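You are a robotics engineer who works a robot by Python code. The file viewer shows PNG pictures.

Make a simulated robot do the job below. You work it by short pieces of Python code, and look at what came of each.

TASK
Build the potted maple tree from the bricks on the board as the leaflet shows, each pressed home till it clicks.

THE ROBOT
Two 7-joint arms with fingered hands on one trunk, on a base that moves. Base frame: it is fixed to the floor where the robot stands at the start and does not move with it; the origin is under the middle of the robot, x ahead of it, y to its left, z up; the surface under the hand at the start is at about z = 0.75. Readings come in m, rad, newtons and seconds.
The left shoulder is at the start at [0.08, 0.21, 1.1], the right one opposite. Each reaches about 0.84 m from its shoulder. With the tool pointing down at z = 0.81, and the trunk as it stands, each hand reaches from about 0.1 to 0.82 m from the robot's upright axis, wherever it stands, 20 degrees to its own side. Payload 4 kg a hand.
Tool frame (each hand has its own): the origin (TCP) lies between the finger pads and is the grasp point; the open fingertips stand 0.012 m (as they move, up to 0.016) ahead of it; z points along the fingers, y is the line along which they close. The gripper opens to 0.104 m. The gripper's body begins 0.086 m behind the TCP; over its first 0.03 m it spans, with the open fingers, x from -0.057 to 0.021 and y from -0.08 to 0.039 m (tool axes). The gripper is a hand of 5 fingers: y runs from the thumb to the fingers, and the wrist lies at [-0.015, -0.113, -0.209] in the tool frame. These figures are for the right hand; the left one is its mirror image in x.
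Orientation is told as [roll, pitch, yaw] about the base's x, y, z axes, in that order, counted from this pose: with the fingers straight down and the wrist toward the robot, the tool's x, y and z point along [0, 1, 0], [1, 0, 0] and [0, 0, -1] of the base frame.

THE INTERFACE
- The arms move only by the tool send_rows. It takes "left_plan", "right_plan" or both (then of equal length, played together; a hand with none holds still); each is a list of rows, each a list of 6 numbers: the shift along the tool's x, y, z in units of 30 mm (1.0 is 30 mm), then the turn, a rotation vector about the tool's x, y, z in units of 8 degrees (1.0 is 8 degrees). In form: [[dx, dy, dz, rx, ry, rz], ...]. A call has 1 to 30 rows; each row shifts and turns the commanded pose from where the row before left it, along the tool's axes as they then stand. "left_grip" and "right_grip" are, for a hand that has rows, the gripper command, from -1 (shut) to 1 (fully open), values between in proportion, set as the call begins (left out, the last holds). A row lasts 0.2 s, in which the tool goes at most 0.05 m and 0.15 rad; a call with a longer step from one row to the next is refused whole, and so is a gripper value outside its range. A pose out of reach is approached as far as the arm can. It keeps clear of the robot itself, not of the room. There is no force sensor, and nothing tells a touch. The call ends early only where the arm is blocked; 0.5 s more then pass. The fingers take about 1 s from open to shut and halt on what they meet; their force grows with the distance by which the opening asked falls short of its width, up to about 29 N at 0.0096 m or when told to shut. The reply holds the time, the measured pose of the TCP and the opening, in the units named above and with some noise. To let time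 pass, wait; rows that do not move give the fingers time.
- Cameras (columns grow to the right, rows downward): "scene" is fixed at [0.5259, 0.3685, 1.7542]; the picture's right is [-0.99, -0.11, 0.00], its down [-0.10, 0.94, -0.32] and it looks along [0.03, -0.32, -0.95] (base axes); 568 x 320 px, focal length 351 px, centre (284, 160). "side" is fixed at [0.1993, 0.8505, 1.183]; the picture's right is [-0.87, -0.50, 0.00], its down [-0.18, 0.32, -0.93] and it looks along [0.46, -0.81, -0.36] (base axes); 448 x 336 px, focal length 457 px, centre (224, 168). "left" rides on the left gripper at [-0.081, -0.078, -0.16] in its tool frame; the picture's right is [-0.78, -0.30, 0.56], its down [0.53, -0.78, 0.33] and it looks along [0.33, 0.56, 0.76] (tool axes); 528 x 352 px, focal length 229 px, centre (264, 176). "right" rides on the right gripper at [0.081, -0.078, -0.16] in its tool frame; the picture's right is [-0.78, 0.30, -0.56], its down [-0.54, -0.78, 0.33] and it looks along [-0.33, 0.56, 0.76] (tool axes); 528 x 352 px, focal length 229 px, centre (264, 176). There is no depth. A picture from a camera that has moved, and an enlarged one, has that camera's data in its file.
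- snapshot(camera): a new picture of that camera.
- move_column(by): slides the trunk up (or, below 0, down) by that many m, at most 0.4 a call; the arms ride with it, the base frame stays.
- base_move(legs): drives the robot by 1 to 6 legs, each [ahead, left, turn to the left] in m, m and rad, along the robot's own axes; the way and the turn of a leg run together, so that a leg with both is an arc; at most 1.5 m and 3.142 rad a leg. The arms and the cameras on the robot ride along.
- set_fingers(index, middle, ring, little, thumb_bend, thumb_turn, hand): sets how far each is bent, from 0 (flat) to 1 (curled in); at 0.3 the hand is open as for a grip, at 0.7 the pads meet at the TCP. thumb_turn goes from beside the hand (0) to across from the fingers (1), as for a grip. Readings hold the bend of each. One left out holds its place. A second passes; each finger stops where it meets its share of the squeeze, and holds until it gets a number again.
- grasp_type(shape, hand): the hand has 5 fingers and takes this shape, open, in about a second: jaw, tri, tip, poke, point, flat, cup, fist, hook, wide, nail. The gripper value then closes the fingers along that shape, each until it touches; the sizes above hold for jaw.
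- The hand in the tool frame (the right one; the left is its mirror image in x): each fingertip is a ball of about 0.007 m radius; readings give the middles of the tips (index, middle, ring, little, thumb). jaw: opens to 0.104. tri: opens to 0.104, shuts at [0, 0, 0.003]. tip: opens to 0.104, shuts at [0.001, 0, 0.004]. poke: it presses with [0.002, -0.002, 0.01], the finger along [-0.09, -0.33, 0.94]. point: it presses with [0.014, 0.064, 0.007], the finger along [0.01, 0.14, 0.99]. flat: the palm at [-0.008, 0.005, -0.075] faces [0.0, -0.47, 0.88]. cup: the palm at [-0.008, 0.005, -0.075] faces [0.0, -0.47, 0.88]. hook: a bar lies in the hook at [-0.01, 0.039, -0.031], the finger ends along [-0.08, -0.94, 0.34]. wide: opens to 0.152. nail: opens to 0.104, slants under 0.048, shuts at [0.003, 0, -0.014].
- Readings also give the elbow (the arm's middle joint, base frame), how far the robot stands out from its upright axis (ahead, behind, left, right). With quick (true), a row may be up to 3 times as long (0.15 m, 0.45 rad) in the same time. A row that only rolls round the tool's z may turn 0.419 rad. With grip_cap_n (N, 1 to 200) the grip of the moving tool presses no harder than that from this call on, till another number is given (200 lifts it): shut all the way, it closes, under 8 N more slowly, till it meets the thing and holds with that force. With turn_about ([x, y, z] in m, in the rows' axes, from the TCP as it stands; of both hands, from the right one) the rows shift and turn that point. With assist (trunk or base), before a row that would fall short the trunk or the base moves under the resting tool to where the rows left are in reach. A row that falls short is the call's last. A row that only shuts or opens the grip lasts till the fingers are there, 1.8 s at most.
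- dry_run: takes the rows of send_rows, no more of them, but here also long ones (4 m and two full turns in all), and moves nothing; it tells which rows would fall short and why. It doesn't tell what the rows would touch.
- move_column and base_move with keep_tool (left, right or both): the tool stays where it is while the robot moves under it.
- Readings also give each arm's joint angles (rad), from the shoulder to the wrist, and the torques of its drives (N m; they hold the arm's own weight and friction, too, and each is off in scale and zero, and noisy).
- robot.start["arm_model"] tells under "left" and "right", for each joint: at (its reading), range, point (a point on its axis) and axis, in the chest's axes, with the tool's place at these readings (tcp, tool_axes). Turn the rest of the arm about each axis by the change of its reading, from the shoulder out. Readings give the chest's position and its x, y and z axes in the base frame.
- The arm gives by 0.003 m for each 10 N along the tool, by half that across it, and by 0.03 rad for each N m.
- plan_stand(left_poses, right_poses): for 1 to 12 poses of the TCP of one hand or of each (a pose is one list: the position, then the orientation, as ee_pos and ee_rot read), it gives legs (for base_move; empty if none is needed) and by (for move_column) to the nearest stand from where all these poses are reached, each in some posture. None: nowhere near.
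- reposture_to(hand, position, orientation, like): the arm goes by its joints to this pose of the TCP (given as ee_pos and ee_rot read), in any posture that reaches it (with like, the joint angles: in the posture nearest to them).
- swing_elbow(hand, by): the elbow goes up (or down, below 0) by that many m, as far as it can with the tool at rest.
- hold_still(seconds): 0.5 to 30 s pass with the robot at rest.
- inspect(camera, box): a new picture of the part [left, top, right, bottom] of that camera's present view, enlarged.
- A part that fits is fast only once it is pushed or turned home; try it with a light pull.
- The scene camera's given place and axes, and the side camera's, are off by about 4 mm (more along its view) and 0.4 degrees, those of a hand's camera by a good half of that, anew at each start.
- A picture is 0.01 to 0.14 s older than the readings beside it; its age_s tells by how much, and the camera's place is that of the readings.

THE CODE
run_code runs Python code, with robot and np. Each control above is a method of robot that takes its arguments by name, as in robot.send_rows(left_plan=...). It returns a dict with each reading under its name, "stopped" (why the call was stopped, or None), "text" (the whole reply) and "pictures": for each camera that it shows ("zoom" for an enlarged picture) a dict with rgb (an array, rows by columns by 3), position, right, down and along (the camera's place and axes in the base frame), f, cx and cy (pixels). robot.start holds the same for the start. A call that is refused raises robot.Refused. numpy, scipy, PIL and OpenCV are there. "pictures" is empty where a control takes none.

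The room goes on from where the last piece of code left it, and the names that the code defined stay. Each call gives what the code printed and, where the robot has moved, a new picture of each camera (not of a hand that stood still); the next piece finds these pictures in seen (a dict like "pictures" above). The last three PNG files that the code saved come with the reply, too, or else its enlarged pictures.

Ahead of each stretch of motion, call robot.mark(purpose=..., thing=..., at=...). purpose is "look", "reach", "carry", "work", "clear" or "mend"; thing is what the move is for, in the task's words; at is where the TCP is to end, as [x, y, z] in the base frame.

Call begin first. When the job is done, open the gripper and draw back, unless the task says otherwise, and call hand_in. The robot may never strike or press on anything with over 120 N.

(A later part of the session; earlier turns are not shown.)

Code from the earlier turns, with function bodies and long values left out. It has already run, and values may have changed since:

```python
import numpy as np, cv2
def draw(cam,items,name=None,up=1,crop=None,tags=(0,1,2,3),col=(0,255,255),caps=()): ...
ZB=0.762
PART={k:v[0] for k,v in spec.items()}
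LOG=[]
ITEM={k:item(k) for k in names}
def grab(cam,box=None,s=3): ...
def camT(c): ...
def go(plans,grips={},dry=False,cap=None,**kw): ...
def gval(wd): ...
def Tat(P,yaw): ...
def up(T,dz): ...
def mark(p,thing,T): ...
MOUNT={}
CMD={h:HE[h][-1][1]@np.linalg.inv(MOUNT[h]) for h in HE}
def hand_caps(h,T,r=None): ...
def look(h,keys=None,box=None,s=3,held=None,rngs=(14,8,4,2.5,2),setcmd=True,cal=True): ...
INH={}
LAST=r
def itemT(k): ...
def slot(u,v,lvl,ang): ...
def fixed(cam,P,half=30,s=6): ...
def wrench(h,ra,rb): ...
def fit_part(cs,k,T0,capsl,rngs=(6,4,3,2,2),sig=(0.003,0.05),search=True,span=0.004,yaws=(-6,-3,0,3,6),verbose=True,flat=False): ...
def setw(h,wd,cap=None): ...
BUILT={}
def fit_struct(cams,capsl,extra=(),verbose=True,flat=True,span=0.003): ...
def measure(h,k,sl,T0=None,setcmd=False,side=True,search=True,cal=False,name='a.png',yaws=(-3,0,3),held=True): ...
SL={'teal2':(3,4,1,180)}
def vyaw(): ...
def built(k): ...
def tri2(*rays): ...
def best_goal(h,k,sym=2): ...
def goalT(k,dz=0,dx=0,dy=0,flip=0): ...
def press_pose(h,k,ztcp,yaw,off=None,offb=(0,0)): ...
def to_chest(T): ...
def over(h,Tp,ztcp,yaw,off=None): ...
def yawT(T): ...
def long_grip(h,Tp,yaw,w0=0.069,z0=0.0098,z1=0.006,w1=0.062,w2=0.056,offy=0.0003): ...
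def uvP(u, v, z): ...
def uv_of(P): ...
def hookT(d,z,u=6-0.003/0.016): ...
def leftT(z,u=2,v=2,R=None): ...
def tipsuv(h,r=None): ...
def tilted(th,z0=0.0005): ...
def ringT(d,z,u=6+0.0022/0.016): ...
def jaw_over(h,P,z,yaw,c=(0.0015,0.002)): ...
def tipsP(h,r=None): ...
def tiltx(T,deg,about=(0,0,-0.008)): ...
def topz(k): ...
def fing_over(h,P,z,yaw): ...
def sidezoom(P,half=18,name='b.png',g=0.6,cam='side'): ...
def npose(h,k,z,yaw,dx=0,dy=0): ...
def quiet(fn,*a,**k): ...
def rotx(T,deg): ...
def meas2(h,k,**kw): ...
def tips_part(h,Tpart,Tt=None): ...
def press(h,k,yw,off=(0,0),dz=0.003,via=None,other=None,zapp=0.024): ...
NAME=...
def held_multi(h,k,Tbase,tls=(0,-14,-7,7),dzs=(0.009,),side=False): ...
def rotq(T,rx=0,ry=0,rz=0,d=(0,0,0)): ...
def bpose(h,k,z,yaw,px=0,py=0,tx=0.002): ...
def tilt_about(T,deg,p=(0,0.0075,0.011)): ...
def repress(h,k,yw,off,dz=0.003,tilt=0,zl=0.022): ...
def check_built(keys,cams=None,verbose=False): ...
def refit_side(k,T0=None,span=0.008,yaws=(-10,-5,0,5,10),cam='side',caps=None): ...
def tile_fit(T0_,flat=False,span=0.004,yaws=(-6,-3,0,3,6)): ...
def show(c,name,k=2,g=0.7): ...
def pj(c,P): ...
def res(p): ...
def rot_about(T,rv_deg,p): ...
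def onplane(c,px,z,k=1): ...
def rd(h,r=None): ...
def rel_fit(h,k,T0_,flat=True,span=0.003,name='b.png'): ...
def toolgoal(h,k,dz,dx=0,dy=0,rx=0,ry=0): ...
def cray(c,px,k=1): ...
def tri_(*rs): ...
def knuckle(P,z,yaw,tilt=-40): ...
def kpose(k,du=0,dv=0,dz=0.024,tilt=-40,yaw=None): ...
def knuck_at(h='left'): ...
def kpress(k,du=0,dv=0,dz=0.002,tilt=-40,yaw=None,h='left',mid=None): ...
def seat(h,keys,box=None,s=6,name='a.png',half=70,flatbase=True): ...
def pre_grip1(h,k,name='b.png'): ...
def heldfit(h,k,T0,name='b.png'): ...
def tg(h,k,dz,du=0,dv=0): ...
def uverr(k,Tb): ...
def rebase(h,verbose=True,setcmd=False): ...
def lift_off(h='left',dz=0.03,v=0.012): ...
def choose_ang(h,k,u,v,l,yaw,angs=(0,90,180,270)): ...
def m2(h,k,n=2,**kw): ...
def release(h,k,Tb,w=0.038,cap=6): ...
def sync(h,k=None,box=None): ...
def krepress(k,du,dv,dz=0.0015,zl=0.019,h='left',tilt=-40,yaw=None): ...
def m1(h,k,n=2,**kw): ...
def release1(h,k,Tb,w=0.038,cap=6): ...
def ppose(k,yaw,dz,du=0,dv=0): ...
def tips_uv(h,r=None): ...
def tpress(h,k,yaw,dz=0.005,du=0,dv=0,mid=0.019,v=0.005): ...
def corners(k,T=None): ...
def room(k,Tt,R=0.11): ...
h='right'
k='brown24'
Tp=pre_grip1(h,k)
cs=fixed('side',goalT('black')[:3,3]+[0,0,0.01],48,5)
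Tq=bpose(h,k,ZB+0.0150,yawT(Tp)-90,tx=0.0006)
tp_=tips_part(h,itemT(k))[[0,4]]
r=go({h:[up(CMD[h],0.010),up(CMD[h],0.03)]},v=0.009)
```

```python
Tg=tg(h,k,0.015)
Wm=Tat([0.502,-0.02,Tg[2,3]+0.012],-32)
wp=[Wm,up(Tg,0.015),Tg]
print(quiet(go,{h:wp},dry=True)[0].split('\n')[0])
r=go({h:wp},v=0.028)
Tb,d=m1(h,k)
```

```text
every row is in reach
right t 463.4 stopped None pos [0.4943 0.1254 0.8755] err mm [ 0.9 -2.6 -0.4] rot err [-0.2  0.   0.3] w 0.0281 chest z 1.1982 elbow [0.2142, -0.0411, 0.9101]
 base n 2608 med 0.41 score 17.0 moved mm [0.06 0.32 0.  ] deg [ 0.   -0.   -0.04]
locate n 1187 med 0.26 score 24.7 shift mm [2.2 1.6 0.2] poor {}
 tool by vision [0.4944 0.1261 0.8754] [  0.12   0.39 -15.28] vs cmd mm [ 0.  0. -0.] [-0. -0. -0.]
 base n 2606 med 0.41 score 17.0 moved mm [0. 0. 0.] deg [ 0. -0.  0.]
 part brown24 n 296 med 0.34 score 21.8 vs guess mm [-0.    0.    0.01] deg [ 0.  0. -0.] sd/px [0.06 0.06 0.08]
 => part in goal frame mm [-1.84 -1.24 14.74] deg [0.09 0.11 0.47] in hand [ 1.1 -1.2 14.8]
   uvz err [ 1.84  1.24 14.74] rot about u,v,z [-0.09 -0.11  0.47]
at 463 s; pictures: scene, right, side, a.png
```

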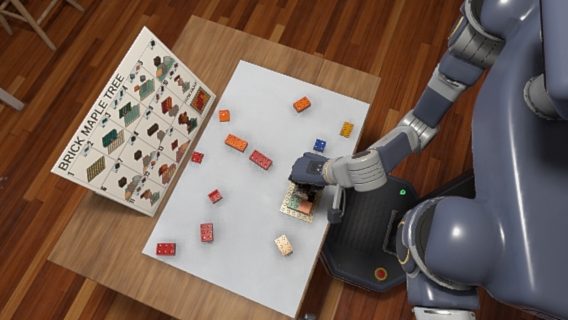

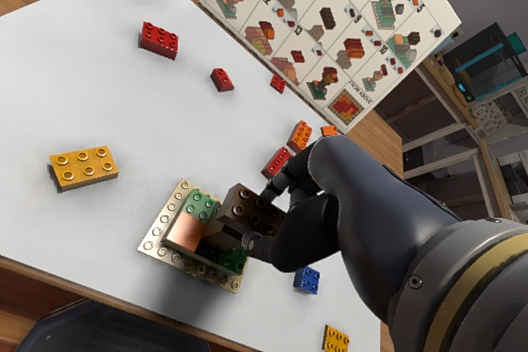

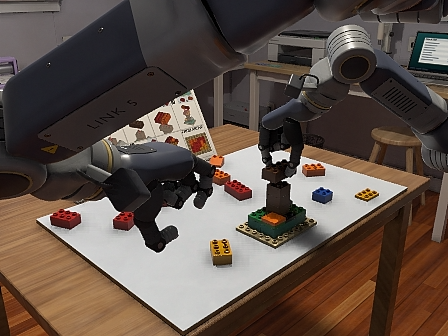

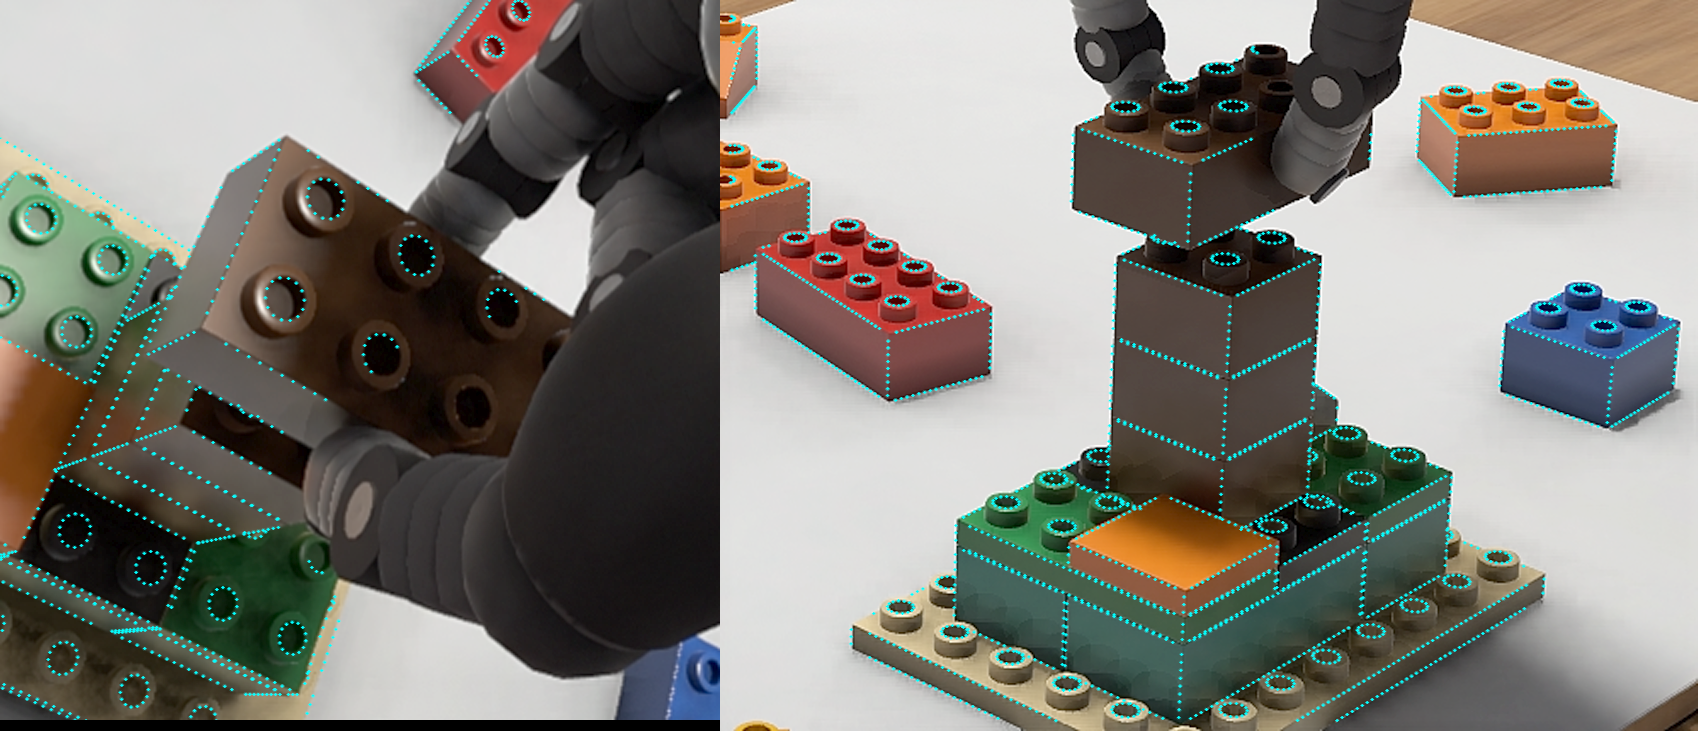

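```python
r=go({h:[tg(h,k,0.0068,d[0]*0.0003,d[1]*0.0002)]},v=0.005)
Tb,d=m1(h,k,1)
```

```text
right t 464.7 stopped None pos [0.4924 0.1286 0.8688] err mm [-1.3  1.1  1.3] rot err [-0.1  0.2  0. ] w 0.0281 chest z 1.1982 elbow [0.2149, -0.0391, 0.9122]
locate n 1230 med 0.25 score 24.6 shift mm [ 3.4  3.1 -0. ] poor {}
 tool by vision [0.4933 0.1283 0.8681] [  0.14   0.44 -15.8 ] vs cmd mm [-0.48  0.78  0.62] [-0.05  0.16 -0.06]
 base n 2443 med 0.41 score 16.9 moved mm [-0.02  0.03  0.  ] deg [ 0.   -0.   -0.01]
 part brown24 n 299 med 0.39 score 21.5 vs guess mm [ 0.04 -0.01 -0.08] deg [ 0.01 -0.07 -0.04] sd/px [0.06 0.06 0.08]
 => part in goal frame mm [0.03 0.39 7.35] deg [ 0.08  0.06 -0.09] in hand [ 1.1 -1.1 14.9]
   uvz err [-0.03 -0.39  7.35] rot about u,v,z [-0.08 -0.06 -0.09]
at 465 s; pictures: scene, right, side, a.png
```

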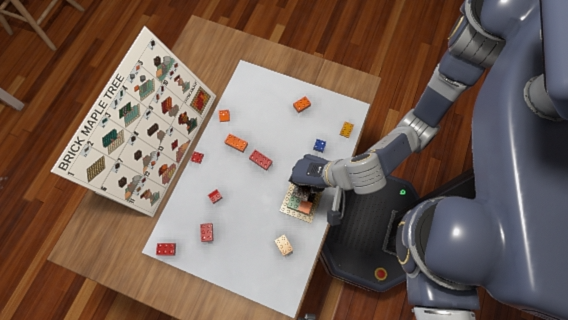

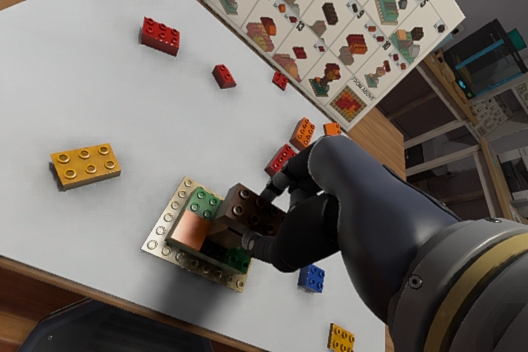

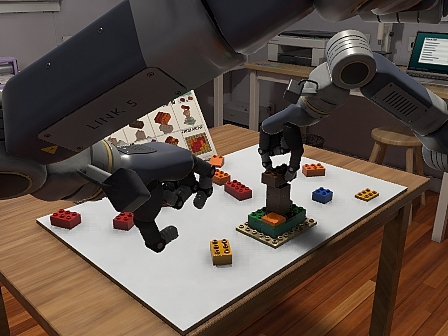

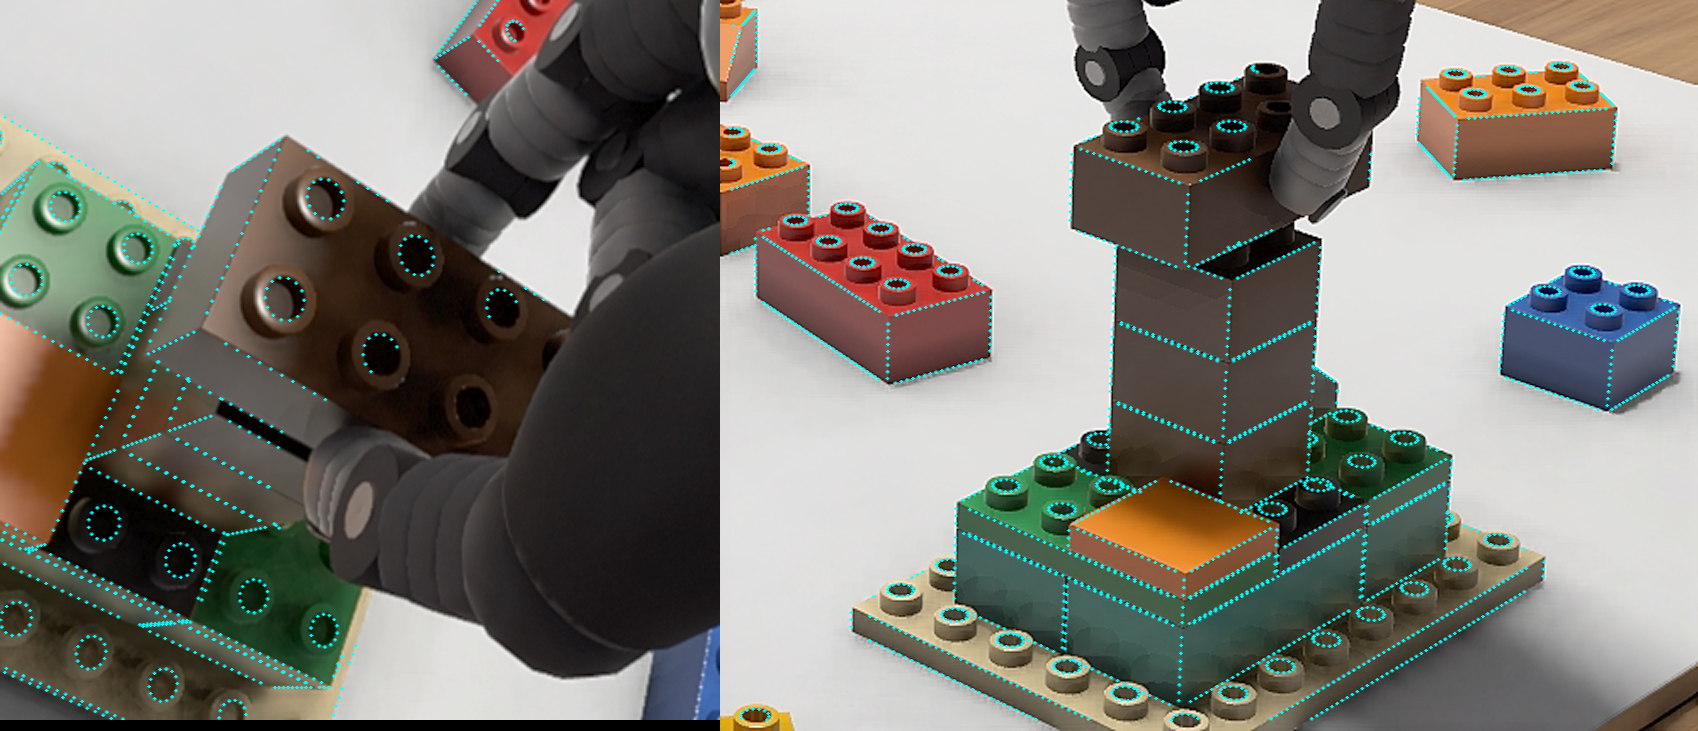

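```python
r=go({h:[tg(h,k,0.0026,0,-0.0002)]},v=0.003)
Tb,d=m1(h,k,1)
def to_press(h,k,Tb,yw,du=0,dv=0):
    Pa=ppose(k,yw,0.0245,du,dv)
    mark('work',NAME[k],ppose(k,yw,0.005,du,dv))
    r=go({h:[up(CMD[h],0.016),Pa]},v=0.012)
    r=setw(h,0.005,200)
    Tb,s_=quiet(measure,h,k,SL[k],T0=Tb,setcmd=True,held=False); d=uverr(k,Tb)
    print(tips_uv(h),(topz(k)-ZB)*1e3)
    return Tb
if abs(d[0])<0.7 and abs(d[1])<0.7 and d[2]<4.2:
    Tb,ok=release1(h,k,Tb)
    if ok:
        yw=vyaw()
        Tb=to_press(h,k,Tb,yw)
```

```text
right t 465.5 stopped None pos [0.4934 0.1304 0.8651] err mm [0.  2.2 1.8] rot err [-0.1 -0.4  0. ] w 0.0281 chest z 1.1983 elbow [0.2123, -0.0461, 0.9098]
locate n 1177 med 0.25 score 24.7 shift mm [ 2.4  2.6 -1.6] poor {}
 tool by vision [0.4932 0.1292 0.8645] [  0.23  -0.02 -15.78] vs cmd mm [-0.17  0.98  1.13] [-0.07 -0.38 -0.07]
 base n 2424 med 0.4 score 16.8 moved mm [-0.  0.  0.] deg [ 0. -0. -0.]
 part brown24 n 300 med 0.38 score 21.4 vs guess mm [ 0.05 -0.51  0.22] deg [-1.26  0.26  0.11] sd/px [0.06 0.07 0.08]
 => part in goal frame mm [0.43 0.32 3.94] deg [-0.46  1.25  0.06] in hand [ 0.7 -0.9 14.7]
   uvz err [-0.43 -0.32  3.94] rot about u,v,z [ 0.46 -1.25  0.06]
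right t 466.8 stopped None pos [0.4951 0.1283 0.863 ] err mm [ 1.9 -0.9 -1.5] rot err [0.  0.1 0.1] w 0.0379 chest z 1.1982 elbow [0.2123, -0.0461, 0.9098]
[[0.0003, 0.026, 0.0039], [-0.008, -0.0041, -0.0489], [-0.0003, -0.0272, 0.0026]] [0.55, 0.94, 0.97, 0.98, 0.55, 1.0] [-0.44, 10.75, -0.19, 3.97, -0.5, 0.41, -0.06]
   uvz err [-0.43 -0.32  3.79] rot about u,v,z [ 0.37 -0.53  0.11]
captured True
right t 468.0 stopped None pos [0.4932 0.1307 0.8896] err mm [0.5 1.  0. ] rot err [ 0.2  0.1 -0.2] w 0.0385 chest z 1.1982 elbow [0.2204, -0.0289, 0.9131]
right t 469.7 stopped None pos [0.4932 0.1306 0.8894] err mm [ 0.5  0.9 -0.2] rot err [ 0.2  0.1 -0.2] w 0.0071 chest z 1.1982 elbow [0.2204, -0.0289, 0.9131]
[[0.0006, 0.0091, 0.0027], [-0.009, -0.0043, -0.0471], [0.001, -0.0099, 0.0032]] [0.69, 0.93, 0.95, 0.96, 0.68, 1.0] [-0.26, 10.76, -0.53, 4.18, -0.44, 0.48, -0.01]
   uvz err [-0.41 -0.33  3.72] rot about u,v,z [ 0.38 -0.45 -0.16]
[[  4.     3.56 131.5 ]
 [  3.95   2.37 131.03]] 108.8001717566468
at 470 s; pictures: scene, right, side, a.png
```

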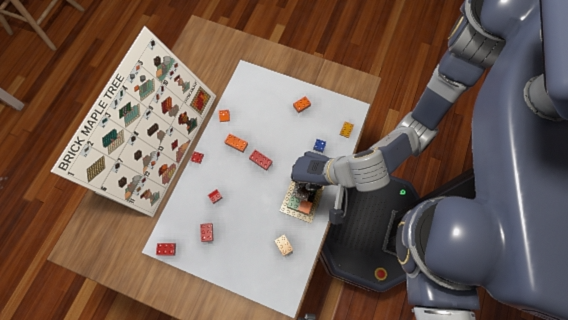

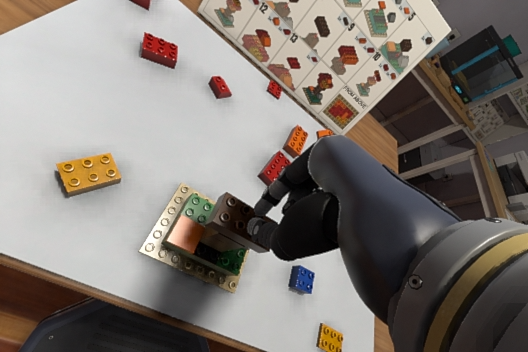

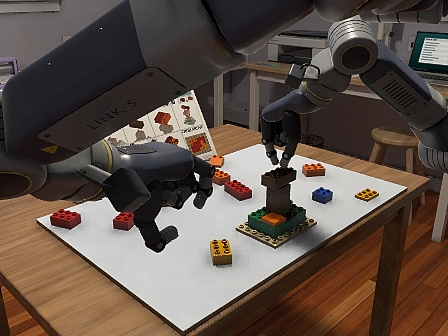

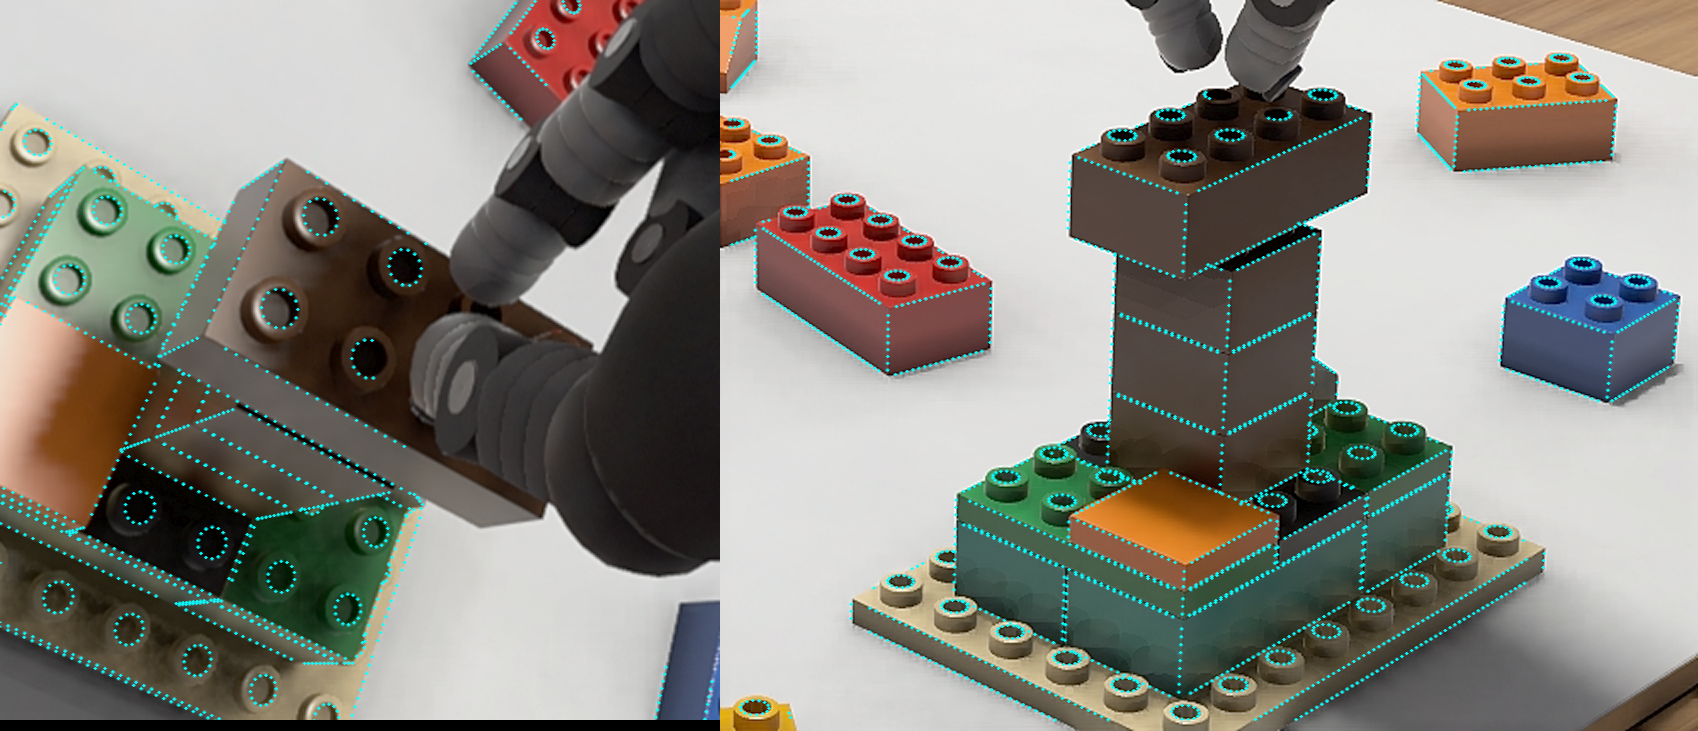

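```python
rb=tpress(h,k,yw,0.0048,0.04,0.02)
sidezoom(goalT('brownC')[:3,3],half=38,name='c.png',g=0.5)
c=grab('right',[195,170,295,280],6); show(c,'b.png',1,0.5)
```

```text
right t 471.4 stopped None pos [0.4933 0.1287 0.8794] err mm [ 0.4 -0.2  9.5] rot err [ 0.4 -0.9  0.1] w 0.007 chest z 1.1985 elbow [0.2161, -0.039, 0.9091]
force [ -0.1   3.3 -19.8] tips [0.0008, 0.0112, 0.0033] [0.001, -0.0099, 0.0032] [0.66, 0.93, 0.95, 0.97, 0.68, 1.0]
b.png (660, 600, 3) 1
at 471 s; pictures: scene, right, side, c.png, b.png
```

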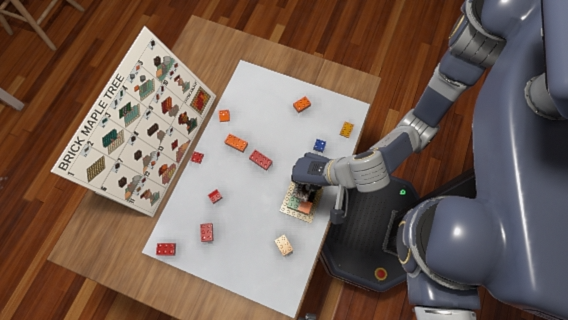

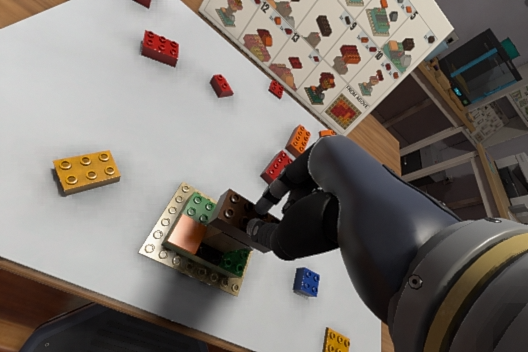

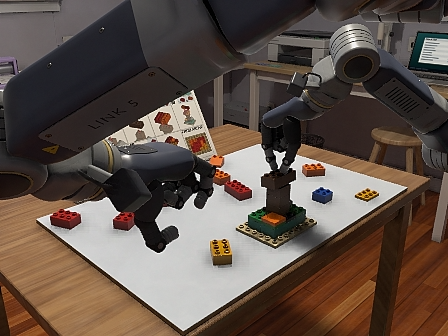

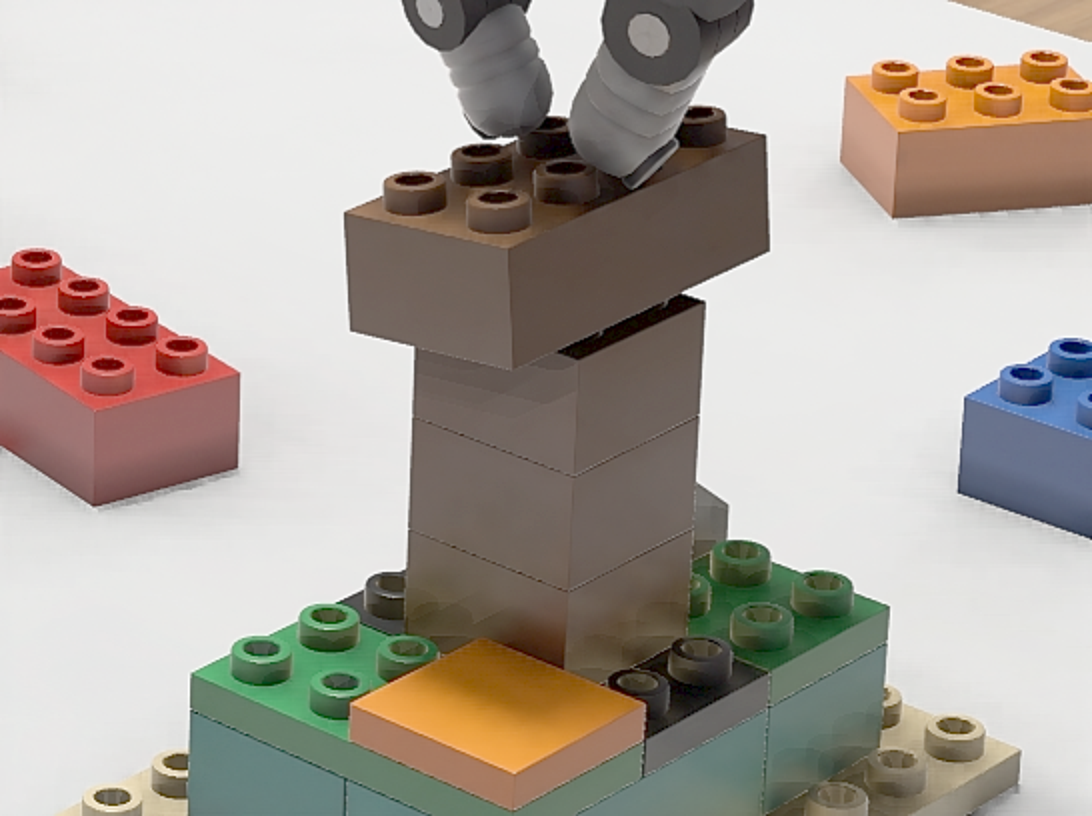

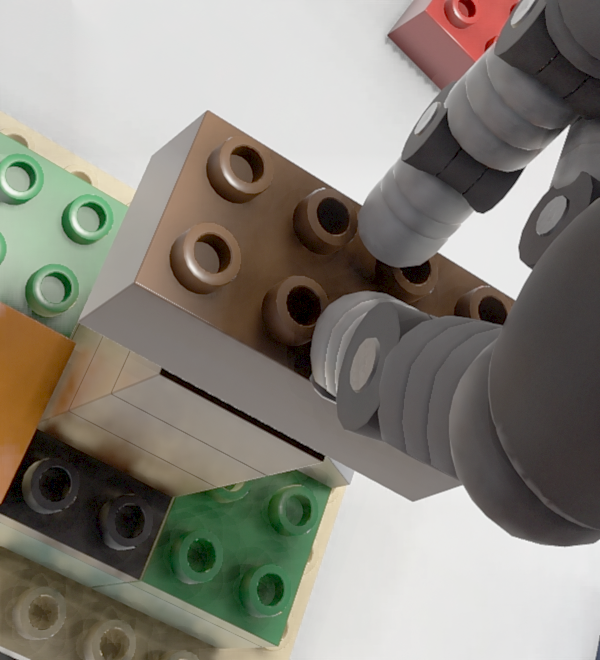

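```python
def state(h,k,T0,starts=((0,0),(-5,0),(5,0),(0,5),(0,-5))):
    loose=[j for j in ITEM if j!=k and j!='base' and j not in BUILT]
    cf,s_=quiet(look,h,keys=loose,setcmd=False,cal=False)
    Tt=camT(cf)@np.linalg.inv(MOUNT[h]);caps=hand_caps(h,Tt)
    cs=fixed('side',goalT(k)[:3,3]-[0,0,0.03],52,5)
    it=ITEM.pop(k,None)
    try:
        fit_struct([cf,cs],[caps,caps],extra=[(PART[k],T0[:3,:3],T0[:3,3])])
        best=None
        for rx,ry in starts:
            T_,s=quiet(fit_part,[cf,cs],k,rotq(goalT(k,0.002),rx,ry),[caps,caps],span=0.002,yaws=(0,),sig=(0.004,0.15))
            sc=float(s.split('score')[1].split()[0]); med=float(s.split('med')[1].split()[0])
            if best is None or sc-5*med>best[0]: best=(sc-5*med,T_,sc,med)
    finally:
        if it is not None: ITEM[k]=it
    T_=best[1]; print('score',best[2],'med',best[3]); uverr(k,T_)
    g=goalT(k)[2,3]
    print('corners u,v,gap',[ (np.round(uv_of(c)[:2],2).tolist(),round((c[2]-g)*1e3,1)) for c in corners(k,T_)])
    tp=np.array(LAST[h+'_fingertips'])[[0,4]]
    print('tips',np.array([uv_of(Tt[:3,:3]@t+Tt[:3,3]) for t in tp]).round(2).tolist(),'top',round((topz(k)-ZB)*1e3,1))
    draw(cs,[(PART[k],T_[:3,:3],T_[:3,3])],caps=caps,up=1.7,name='a.png')
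    return T_,Tt
Tb,Tt=state(h,k,Tb)
```

```text
base n 2563 med 0.39 score 16.9 moved mm [-0.03  0.03  0.  ] deg [ 0.   -0.   -0.01]
score 21.8 med 0.25
   uvz err [-0.48 -0.53  1.91] rot about u,v,z [-5.82  0.   -0.05]
corners u,v,gap [([2.0, 1.94], np.float64(3.5)), ([2.03, 3.93], np.float64(0.3)), ([6.03, 3.87], np.float64(0.3)), ([6.0, 1.88], np.float64(3.5))]
tips [[4.06, 3.75, 120.13], [4.03, 2.43, 119.92]] top 108.8
at 471 s; pictures: a.png
```

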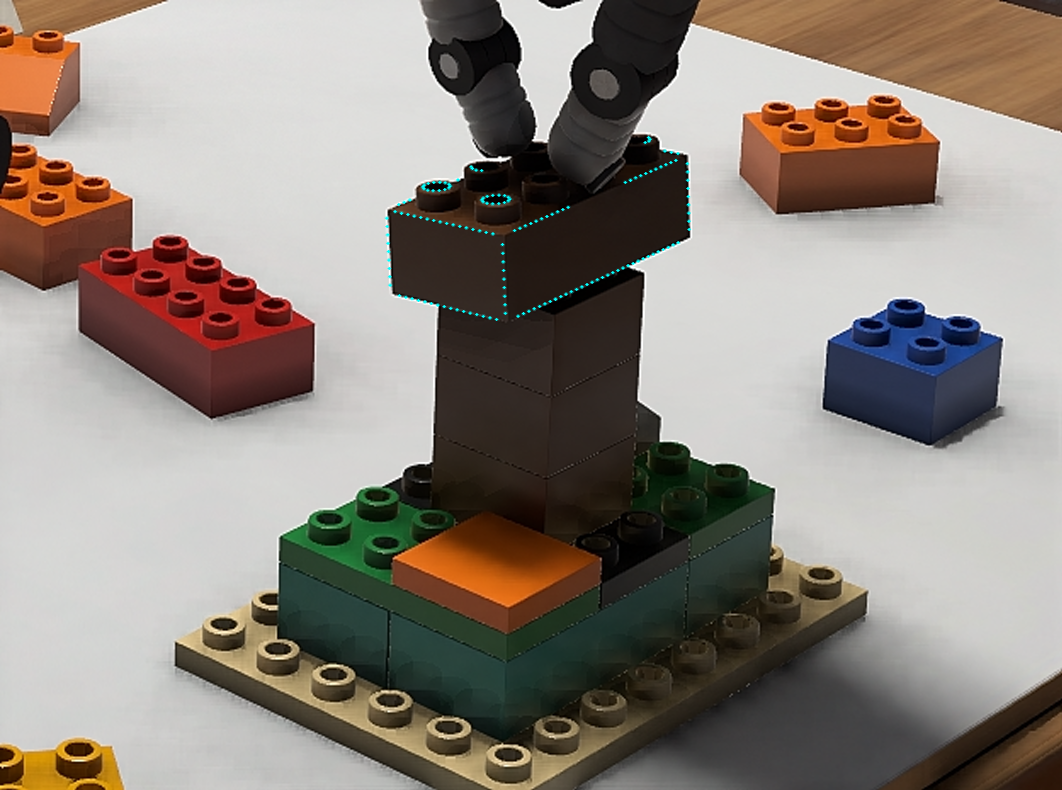

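```python
def duv(T,du=0,dv=0,dz=0):
    B=slot(0,0,0,0); Q=T.copy(); Q[:3,3]+=B[:3,0]*du+B[:3,1]*dv+np.array([0,0,dz]); return Q
ra=LOG[-2]
rb=go({h:[duv(CMD[h],0,-0.0024,0.0)]},v=0.001)
print('force',wrench(h,ra,rb)[0].round(1),rb[h+'_fingertips'][0],rb[h+'_fingertips'][4])
Tb,Tt=state(h,k,Tb)
sidezoom(goalT('brownC')[:3,3],half=38,name='c.png',g=0.5)
```

```text
right t 472.7 stopped None pos [0.493  0.1283 0.8796] err mm [ 2.5 -1.3  9.7] rot err [ 0.4 -1.   0.2] w 0.0061 chest z 1.1984 elbow [0.216, -0.0423, 0.912]
force [  0.7   4.  -18.4] [0.0008, 0.0091, 0.0027] [0.0023, -0.009, 0.0032]
 base n 2537 med 0.4 score 16.7 moved mm [-0.04 -0.01  0.  ] deg [ 0.   -0.   -0.01]
score 18.6 med 0.3
   uvz err [-0.48 -0.55  0.33] rot about u,v,z [ 0.19 -0.02 -0.05]
corners u,v,gap [([2.0, 1.94], np.float64(0.3)), ([2.03, 3.94], np.float64(0.4)), ([6.03, 3.87], np.float64(0.4)), ([6.0, 1.87], np.float64(0.3))]
tips [[4.02, 3.52, 119.79], [3.91, 2.39, 119.02]] top 108.8
at 473 s; pictures: scene, side, a.png, c.png
```

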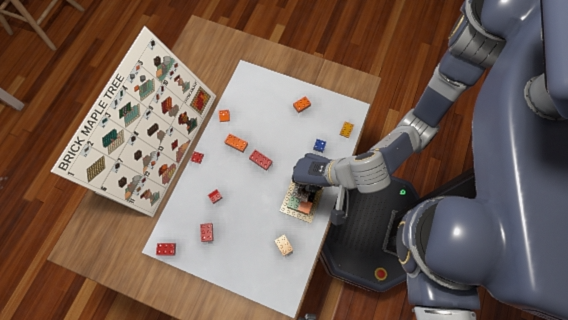

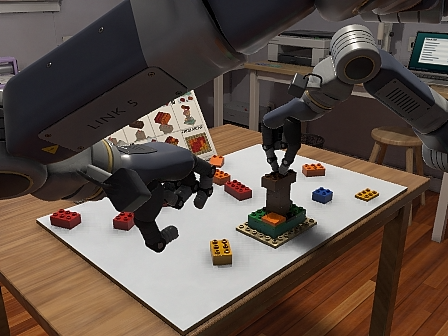

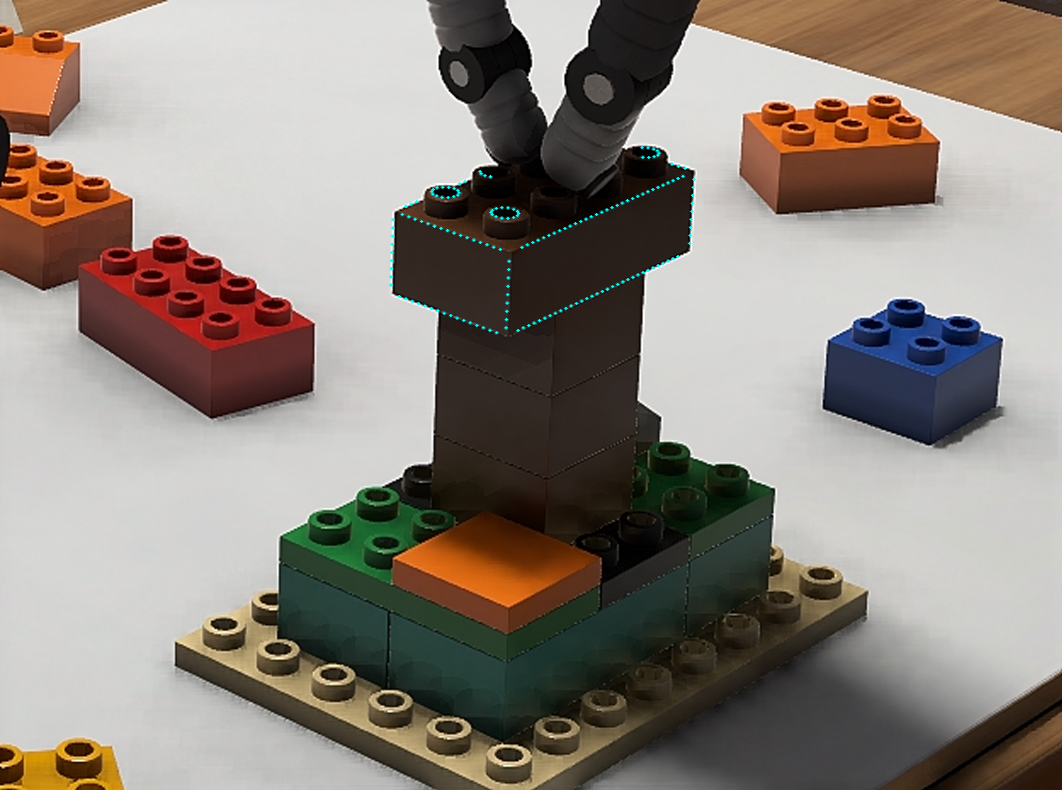

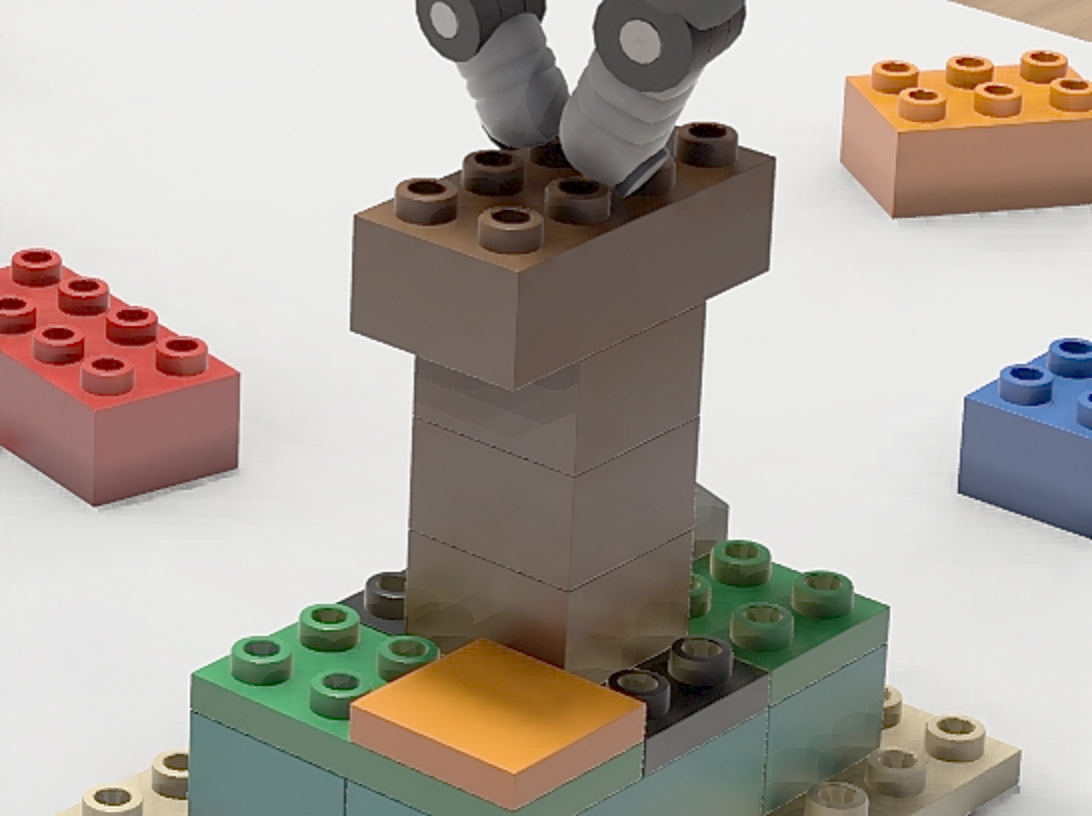

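```python
built(k)
mark('clear',NAME[k],up(CMD[h],0.03))
r=go({h:[duv(CMD[h],0,0.0015,0.006),duv(CMD[h],0,0.0015,0.028)]},v=0.011,blend=0.002)
k='red24'
Tq=bpose(h,k,ZB+0.0150,61.3,tx=0.0006); room(k,Tq)
wp=[Tat([0.56,0.09,CMD[h][2,3]+0.005],15),up(Tq,0.075),up(Tq,0.032)]
print(quiet(go,{h:wp},dry=True)[0].split('\n')[0])
mark('reach',NAME[k],Tq)
r=go({h:wp},grips={h:gval(0.038)},cap=6,v=0.035)
Tp=pre_grip1(h,k)
cs=fixed('side',goalT('brownA')[:3,3]+[0,0,0.015],50,5); fit_struct([cs],[[]])
sidezoom(goalT('brownC')[:3,3],half=38,name='c.png',g=0.5)
```

```text
right t 474.2 stopped None pos [0.49   0.1283 0.897 ] err mm [-2.  -0.9 -0.9] rot err [0.2 0.2 0.4] w 0.0077 chest z 1.1986 elbow [0.2209, -0.0272, 0.9164]
base [[226.0, 70.0], [133.0, 92.0], [103.0, -32.0], [196.0, -55.0]]
orange24 [[-63.0, -22.0], [-58.0, 10.0], [-122.0, 18.0], [-126.0, -13.0]]
every row is in reach
right t 477.4 stopped None pos [0.6277 0.0323 0.8037] err mm [-0.4 -1.6  0.4] rot err [0.2 0.  0.4] w 0.039 chest z 1.1983 elbow [0.2965, -0.0646, 0.9242]
locate n 584 med 0.24 score 23.1 shift mm [-0.1 -1.4  0.4] poor {}
 tool by vision [0.6277 0.0332 0.8032] [ 0.15 -0.15 61.62] vs cmd mm [-0.34 -0.74 -0.08] [0.2  0.06 0.33]
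 part red24 n 180 med 0.15 score 23.2 vs guess mm [-0.18  0.01  0.  ] deg [ 0.    0.   -0.08] sd/px [0.04 0.04 0.  ]
 part in hand mm [ 0.7  0.4 46.9] yaw 151.2
[[-0.7, -24.9, 43.4], [-1.2, 26.6, 43.8]]
 base n 1600 med 0.26 score 19.3 moved mm [-0.08 -0.31  0.  ] deg [ 0.   -0.    0.06]
at 477 s; pictures: scene, right, side, b.png, c.png
```

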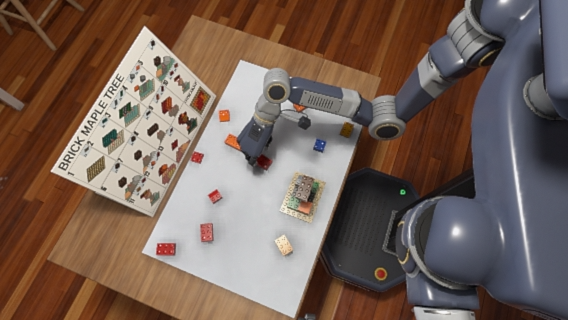

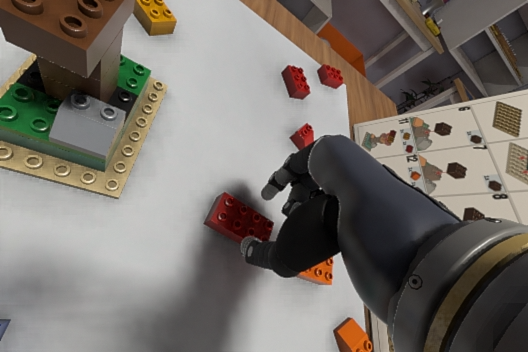

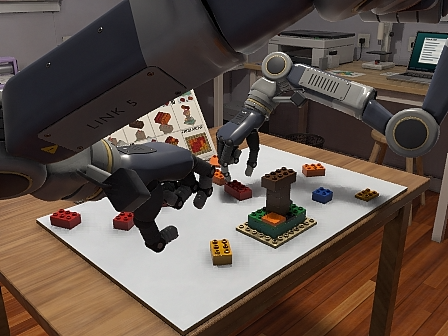

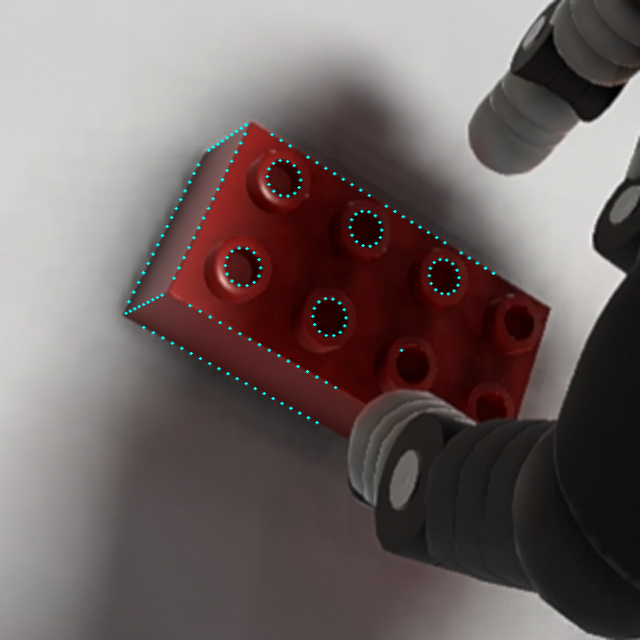

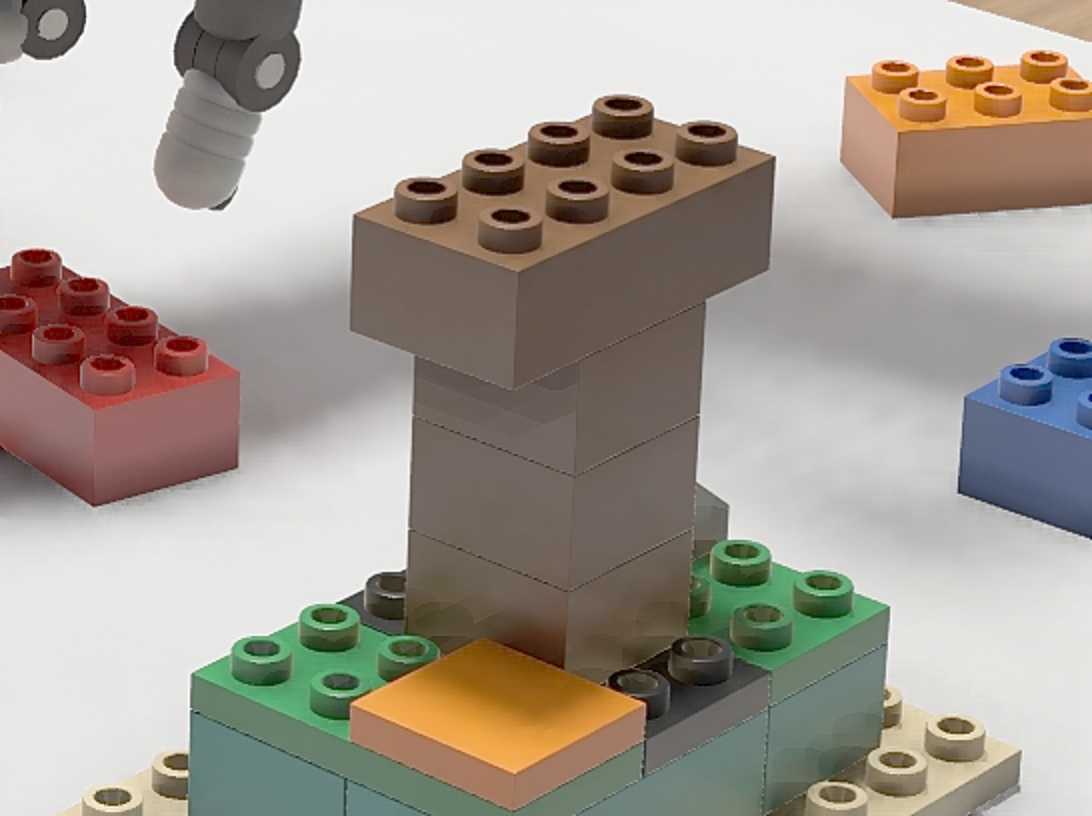

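```python
def pick_narrow(h,k,yaw,z=0.0150,tx=0.0006,px=0,lim=1.8,axis=0):
    Tq=bpose(h,k,ZB+z,yaw,px=px,tx=tx)
    r=go({h:[up(Tq,0.018),Tq]},v=0.012)
    cf,s_=quiet(look,h,keys=[j for j in ITEM if j!='base' and j not in BUILT],cal=False)
    tp_=tips_part(h,itemT(k))[[0,4]]; print(tp_.round(1).tolist())
    if abs(tp_[:,axis].mean()-px*1e3)>lim: print('OFF CENTRE'); return None
    r=setw(h,0.025,6)
    Tb=heldfit(h,k,itemT(k))
    return Tb
Tb=pick_narrow(h,k,yawT(Tp)-90)
if Tb is not None:
    choose_ang(h,k,3,3,17,75,(90,270))
    mark('carry',NAME[k],tg(h,k,0.003))
    r=go({h:[up(CMD[h],0.010),up(CMD[h],0.03)]},v=0.009)
    print(r[h+'_gripper_width'],r[h+'_fingertips'][0],r[h+'_fingertips'][4])
    Tb=heldfit(h,k,CMD[h]@INH[h])
```

```text
right t 478.8 stopped None pos [0.6281 0.0342 0.7711] err mm [ 0.1  0.3 -0.2] rot err [-0.3  0.1 -0. ] w 0.039 chest z 1.1983 elbow [0.2867, -0.0656, 0.9197]
[[-0.0, -25.8, 10.8], [-0.1, 25.7, 11.8]]
right t 479.9 stopped None pos [0.6279 0.0344 0.7711] err mm [ 0.5 -0.1  0.2] rot err [ 0. -0.  0.] w 0.0316 chest z 1.1983 elbow [0.2867, -0.0656, 0.9197]
[[0.0012, 0.0202, 0.0041], [-0.0086, -0.0037, -0.0508], [0.0, -0.0207, 0.0018]] [0.59, 0.95, 0.97, 0.99, 0.58, 1.0] [-0.48, 13.2, -0.06, 4.92, 0.68, 0.29, -0.02]
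locate n 345 med 0.18 score 23.2 shift mm [ 2.1 -0.8 -0.2] poor {}
 tool by vision [0.6273 0.0347 0.7708] [-0.01  0.41 61.15] vs cmd mm [-0.08  0.22 -0.07] [0.01 0.05 0.06]
 part red24 n 138 med 0.14 score 21.3 vs guess mm [-0.38  0.46  0.85] deg [-0.02  0.68 -0.19] sd/px [0.2  0.11 0.36]
 in hand [ 0.3 -0.2 13.7] z-ZB 0.9 tilt [0.7 0. ] tips [[1.1, -20.4, 9.6], [-0.2, 20.5, 11.9]]
ang 270 tool yaw 75.1
right t 481.2 stopped None pos [0.6279 0.0349 0.8016] err mm [0.6 0.2 0.8] rot err [-0.2 -0.2 -0. ] w 0.0282 chest z 1.1982 elbow [0.2957, -0.057, 0.9263]
0.0282 [0.0, 0.0206, 0.0041] [-0.0002, -0.0216, 0.0034]
locate n 567 med 0.23 score 23.1 shift mm [ 0.6 -0.9  0.2] poor {'blue': 0.73}
 tool by vision [0.6271 0.0347 0.8011] [-0.11  0.38 61.1 ] vs cmd mm [-0.16  0.03  0.25] [-0.03 -0.1  -0.04]
 part red24 n 138 med 0.14 score 20.2 vs guess mm [ 0.73 -0.12 -0.62] deg [ 0.83 -1.52 -0.53] sd/px [0.21 0.12 0.39]
 in hand [-0.6  0.1 14.6] z-ZB 30.2 tilt [-0.8 -0.8] tips [[0.8, -20.8, 9.9], [0.1, 21.4, 11.7]]
at 481 s; pictures: scene, right, side, b.png
```

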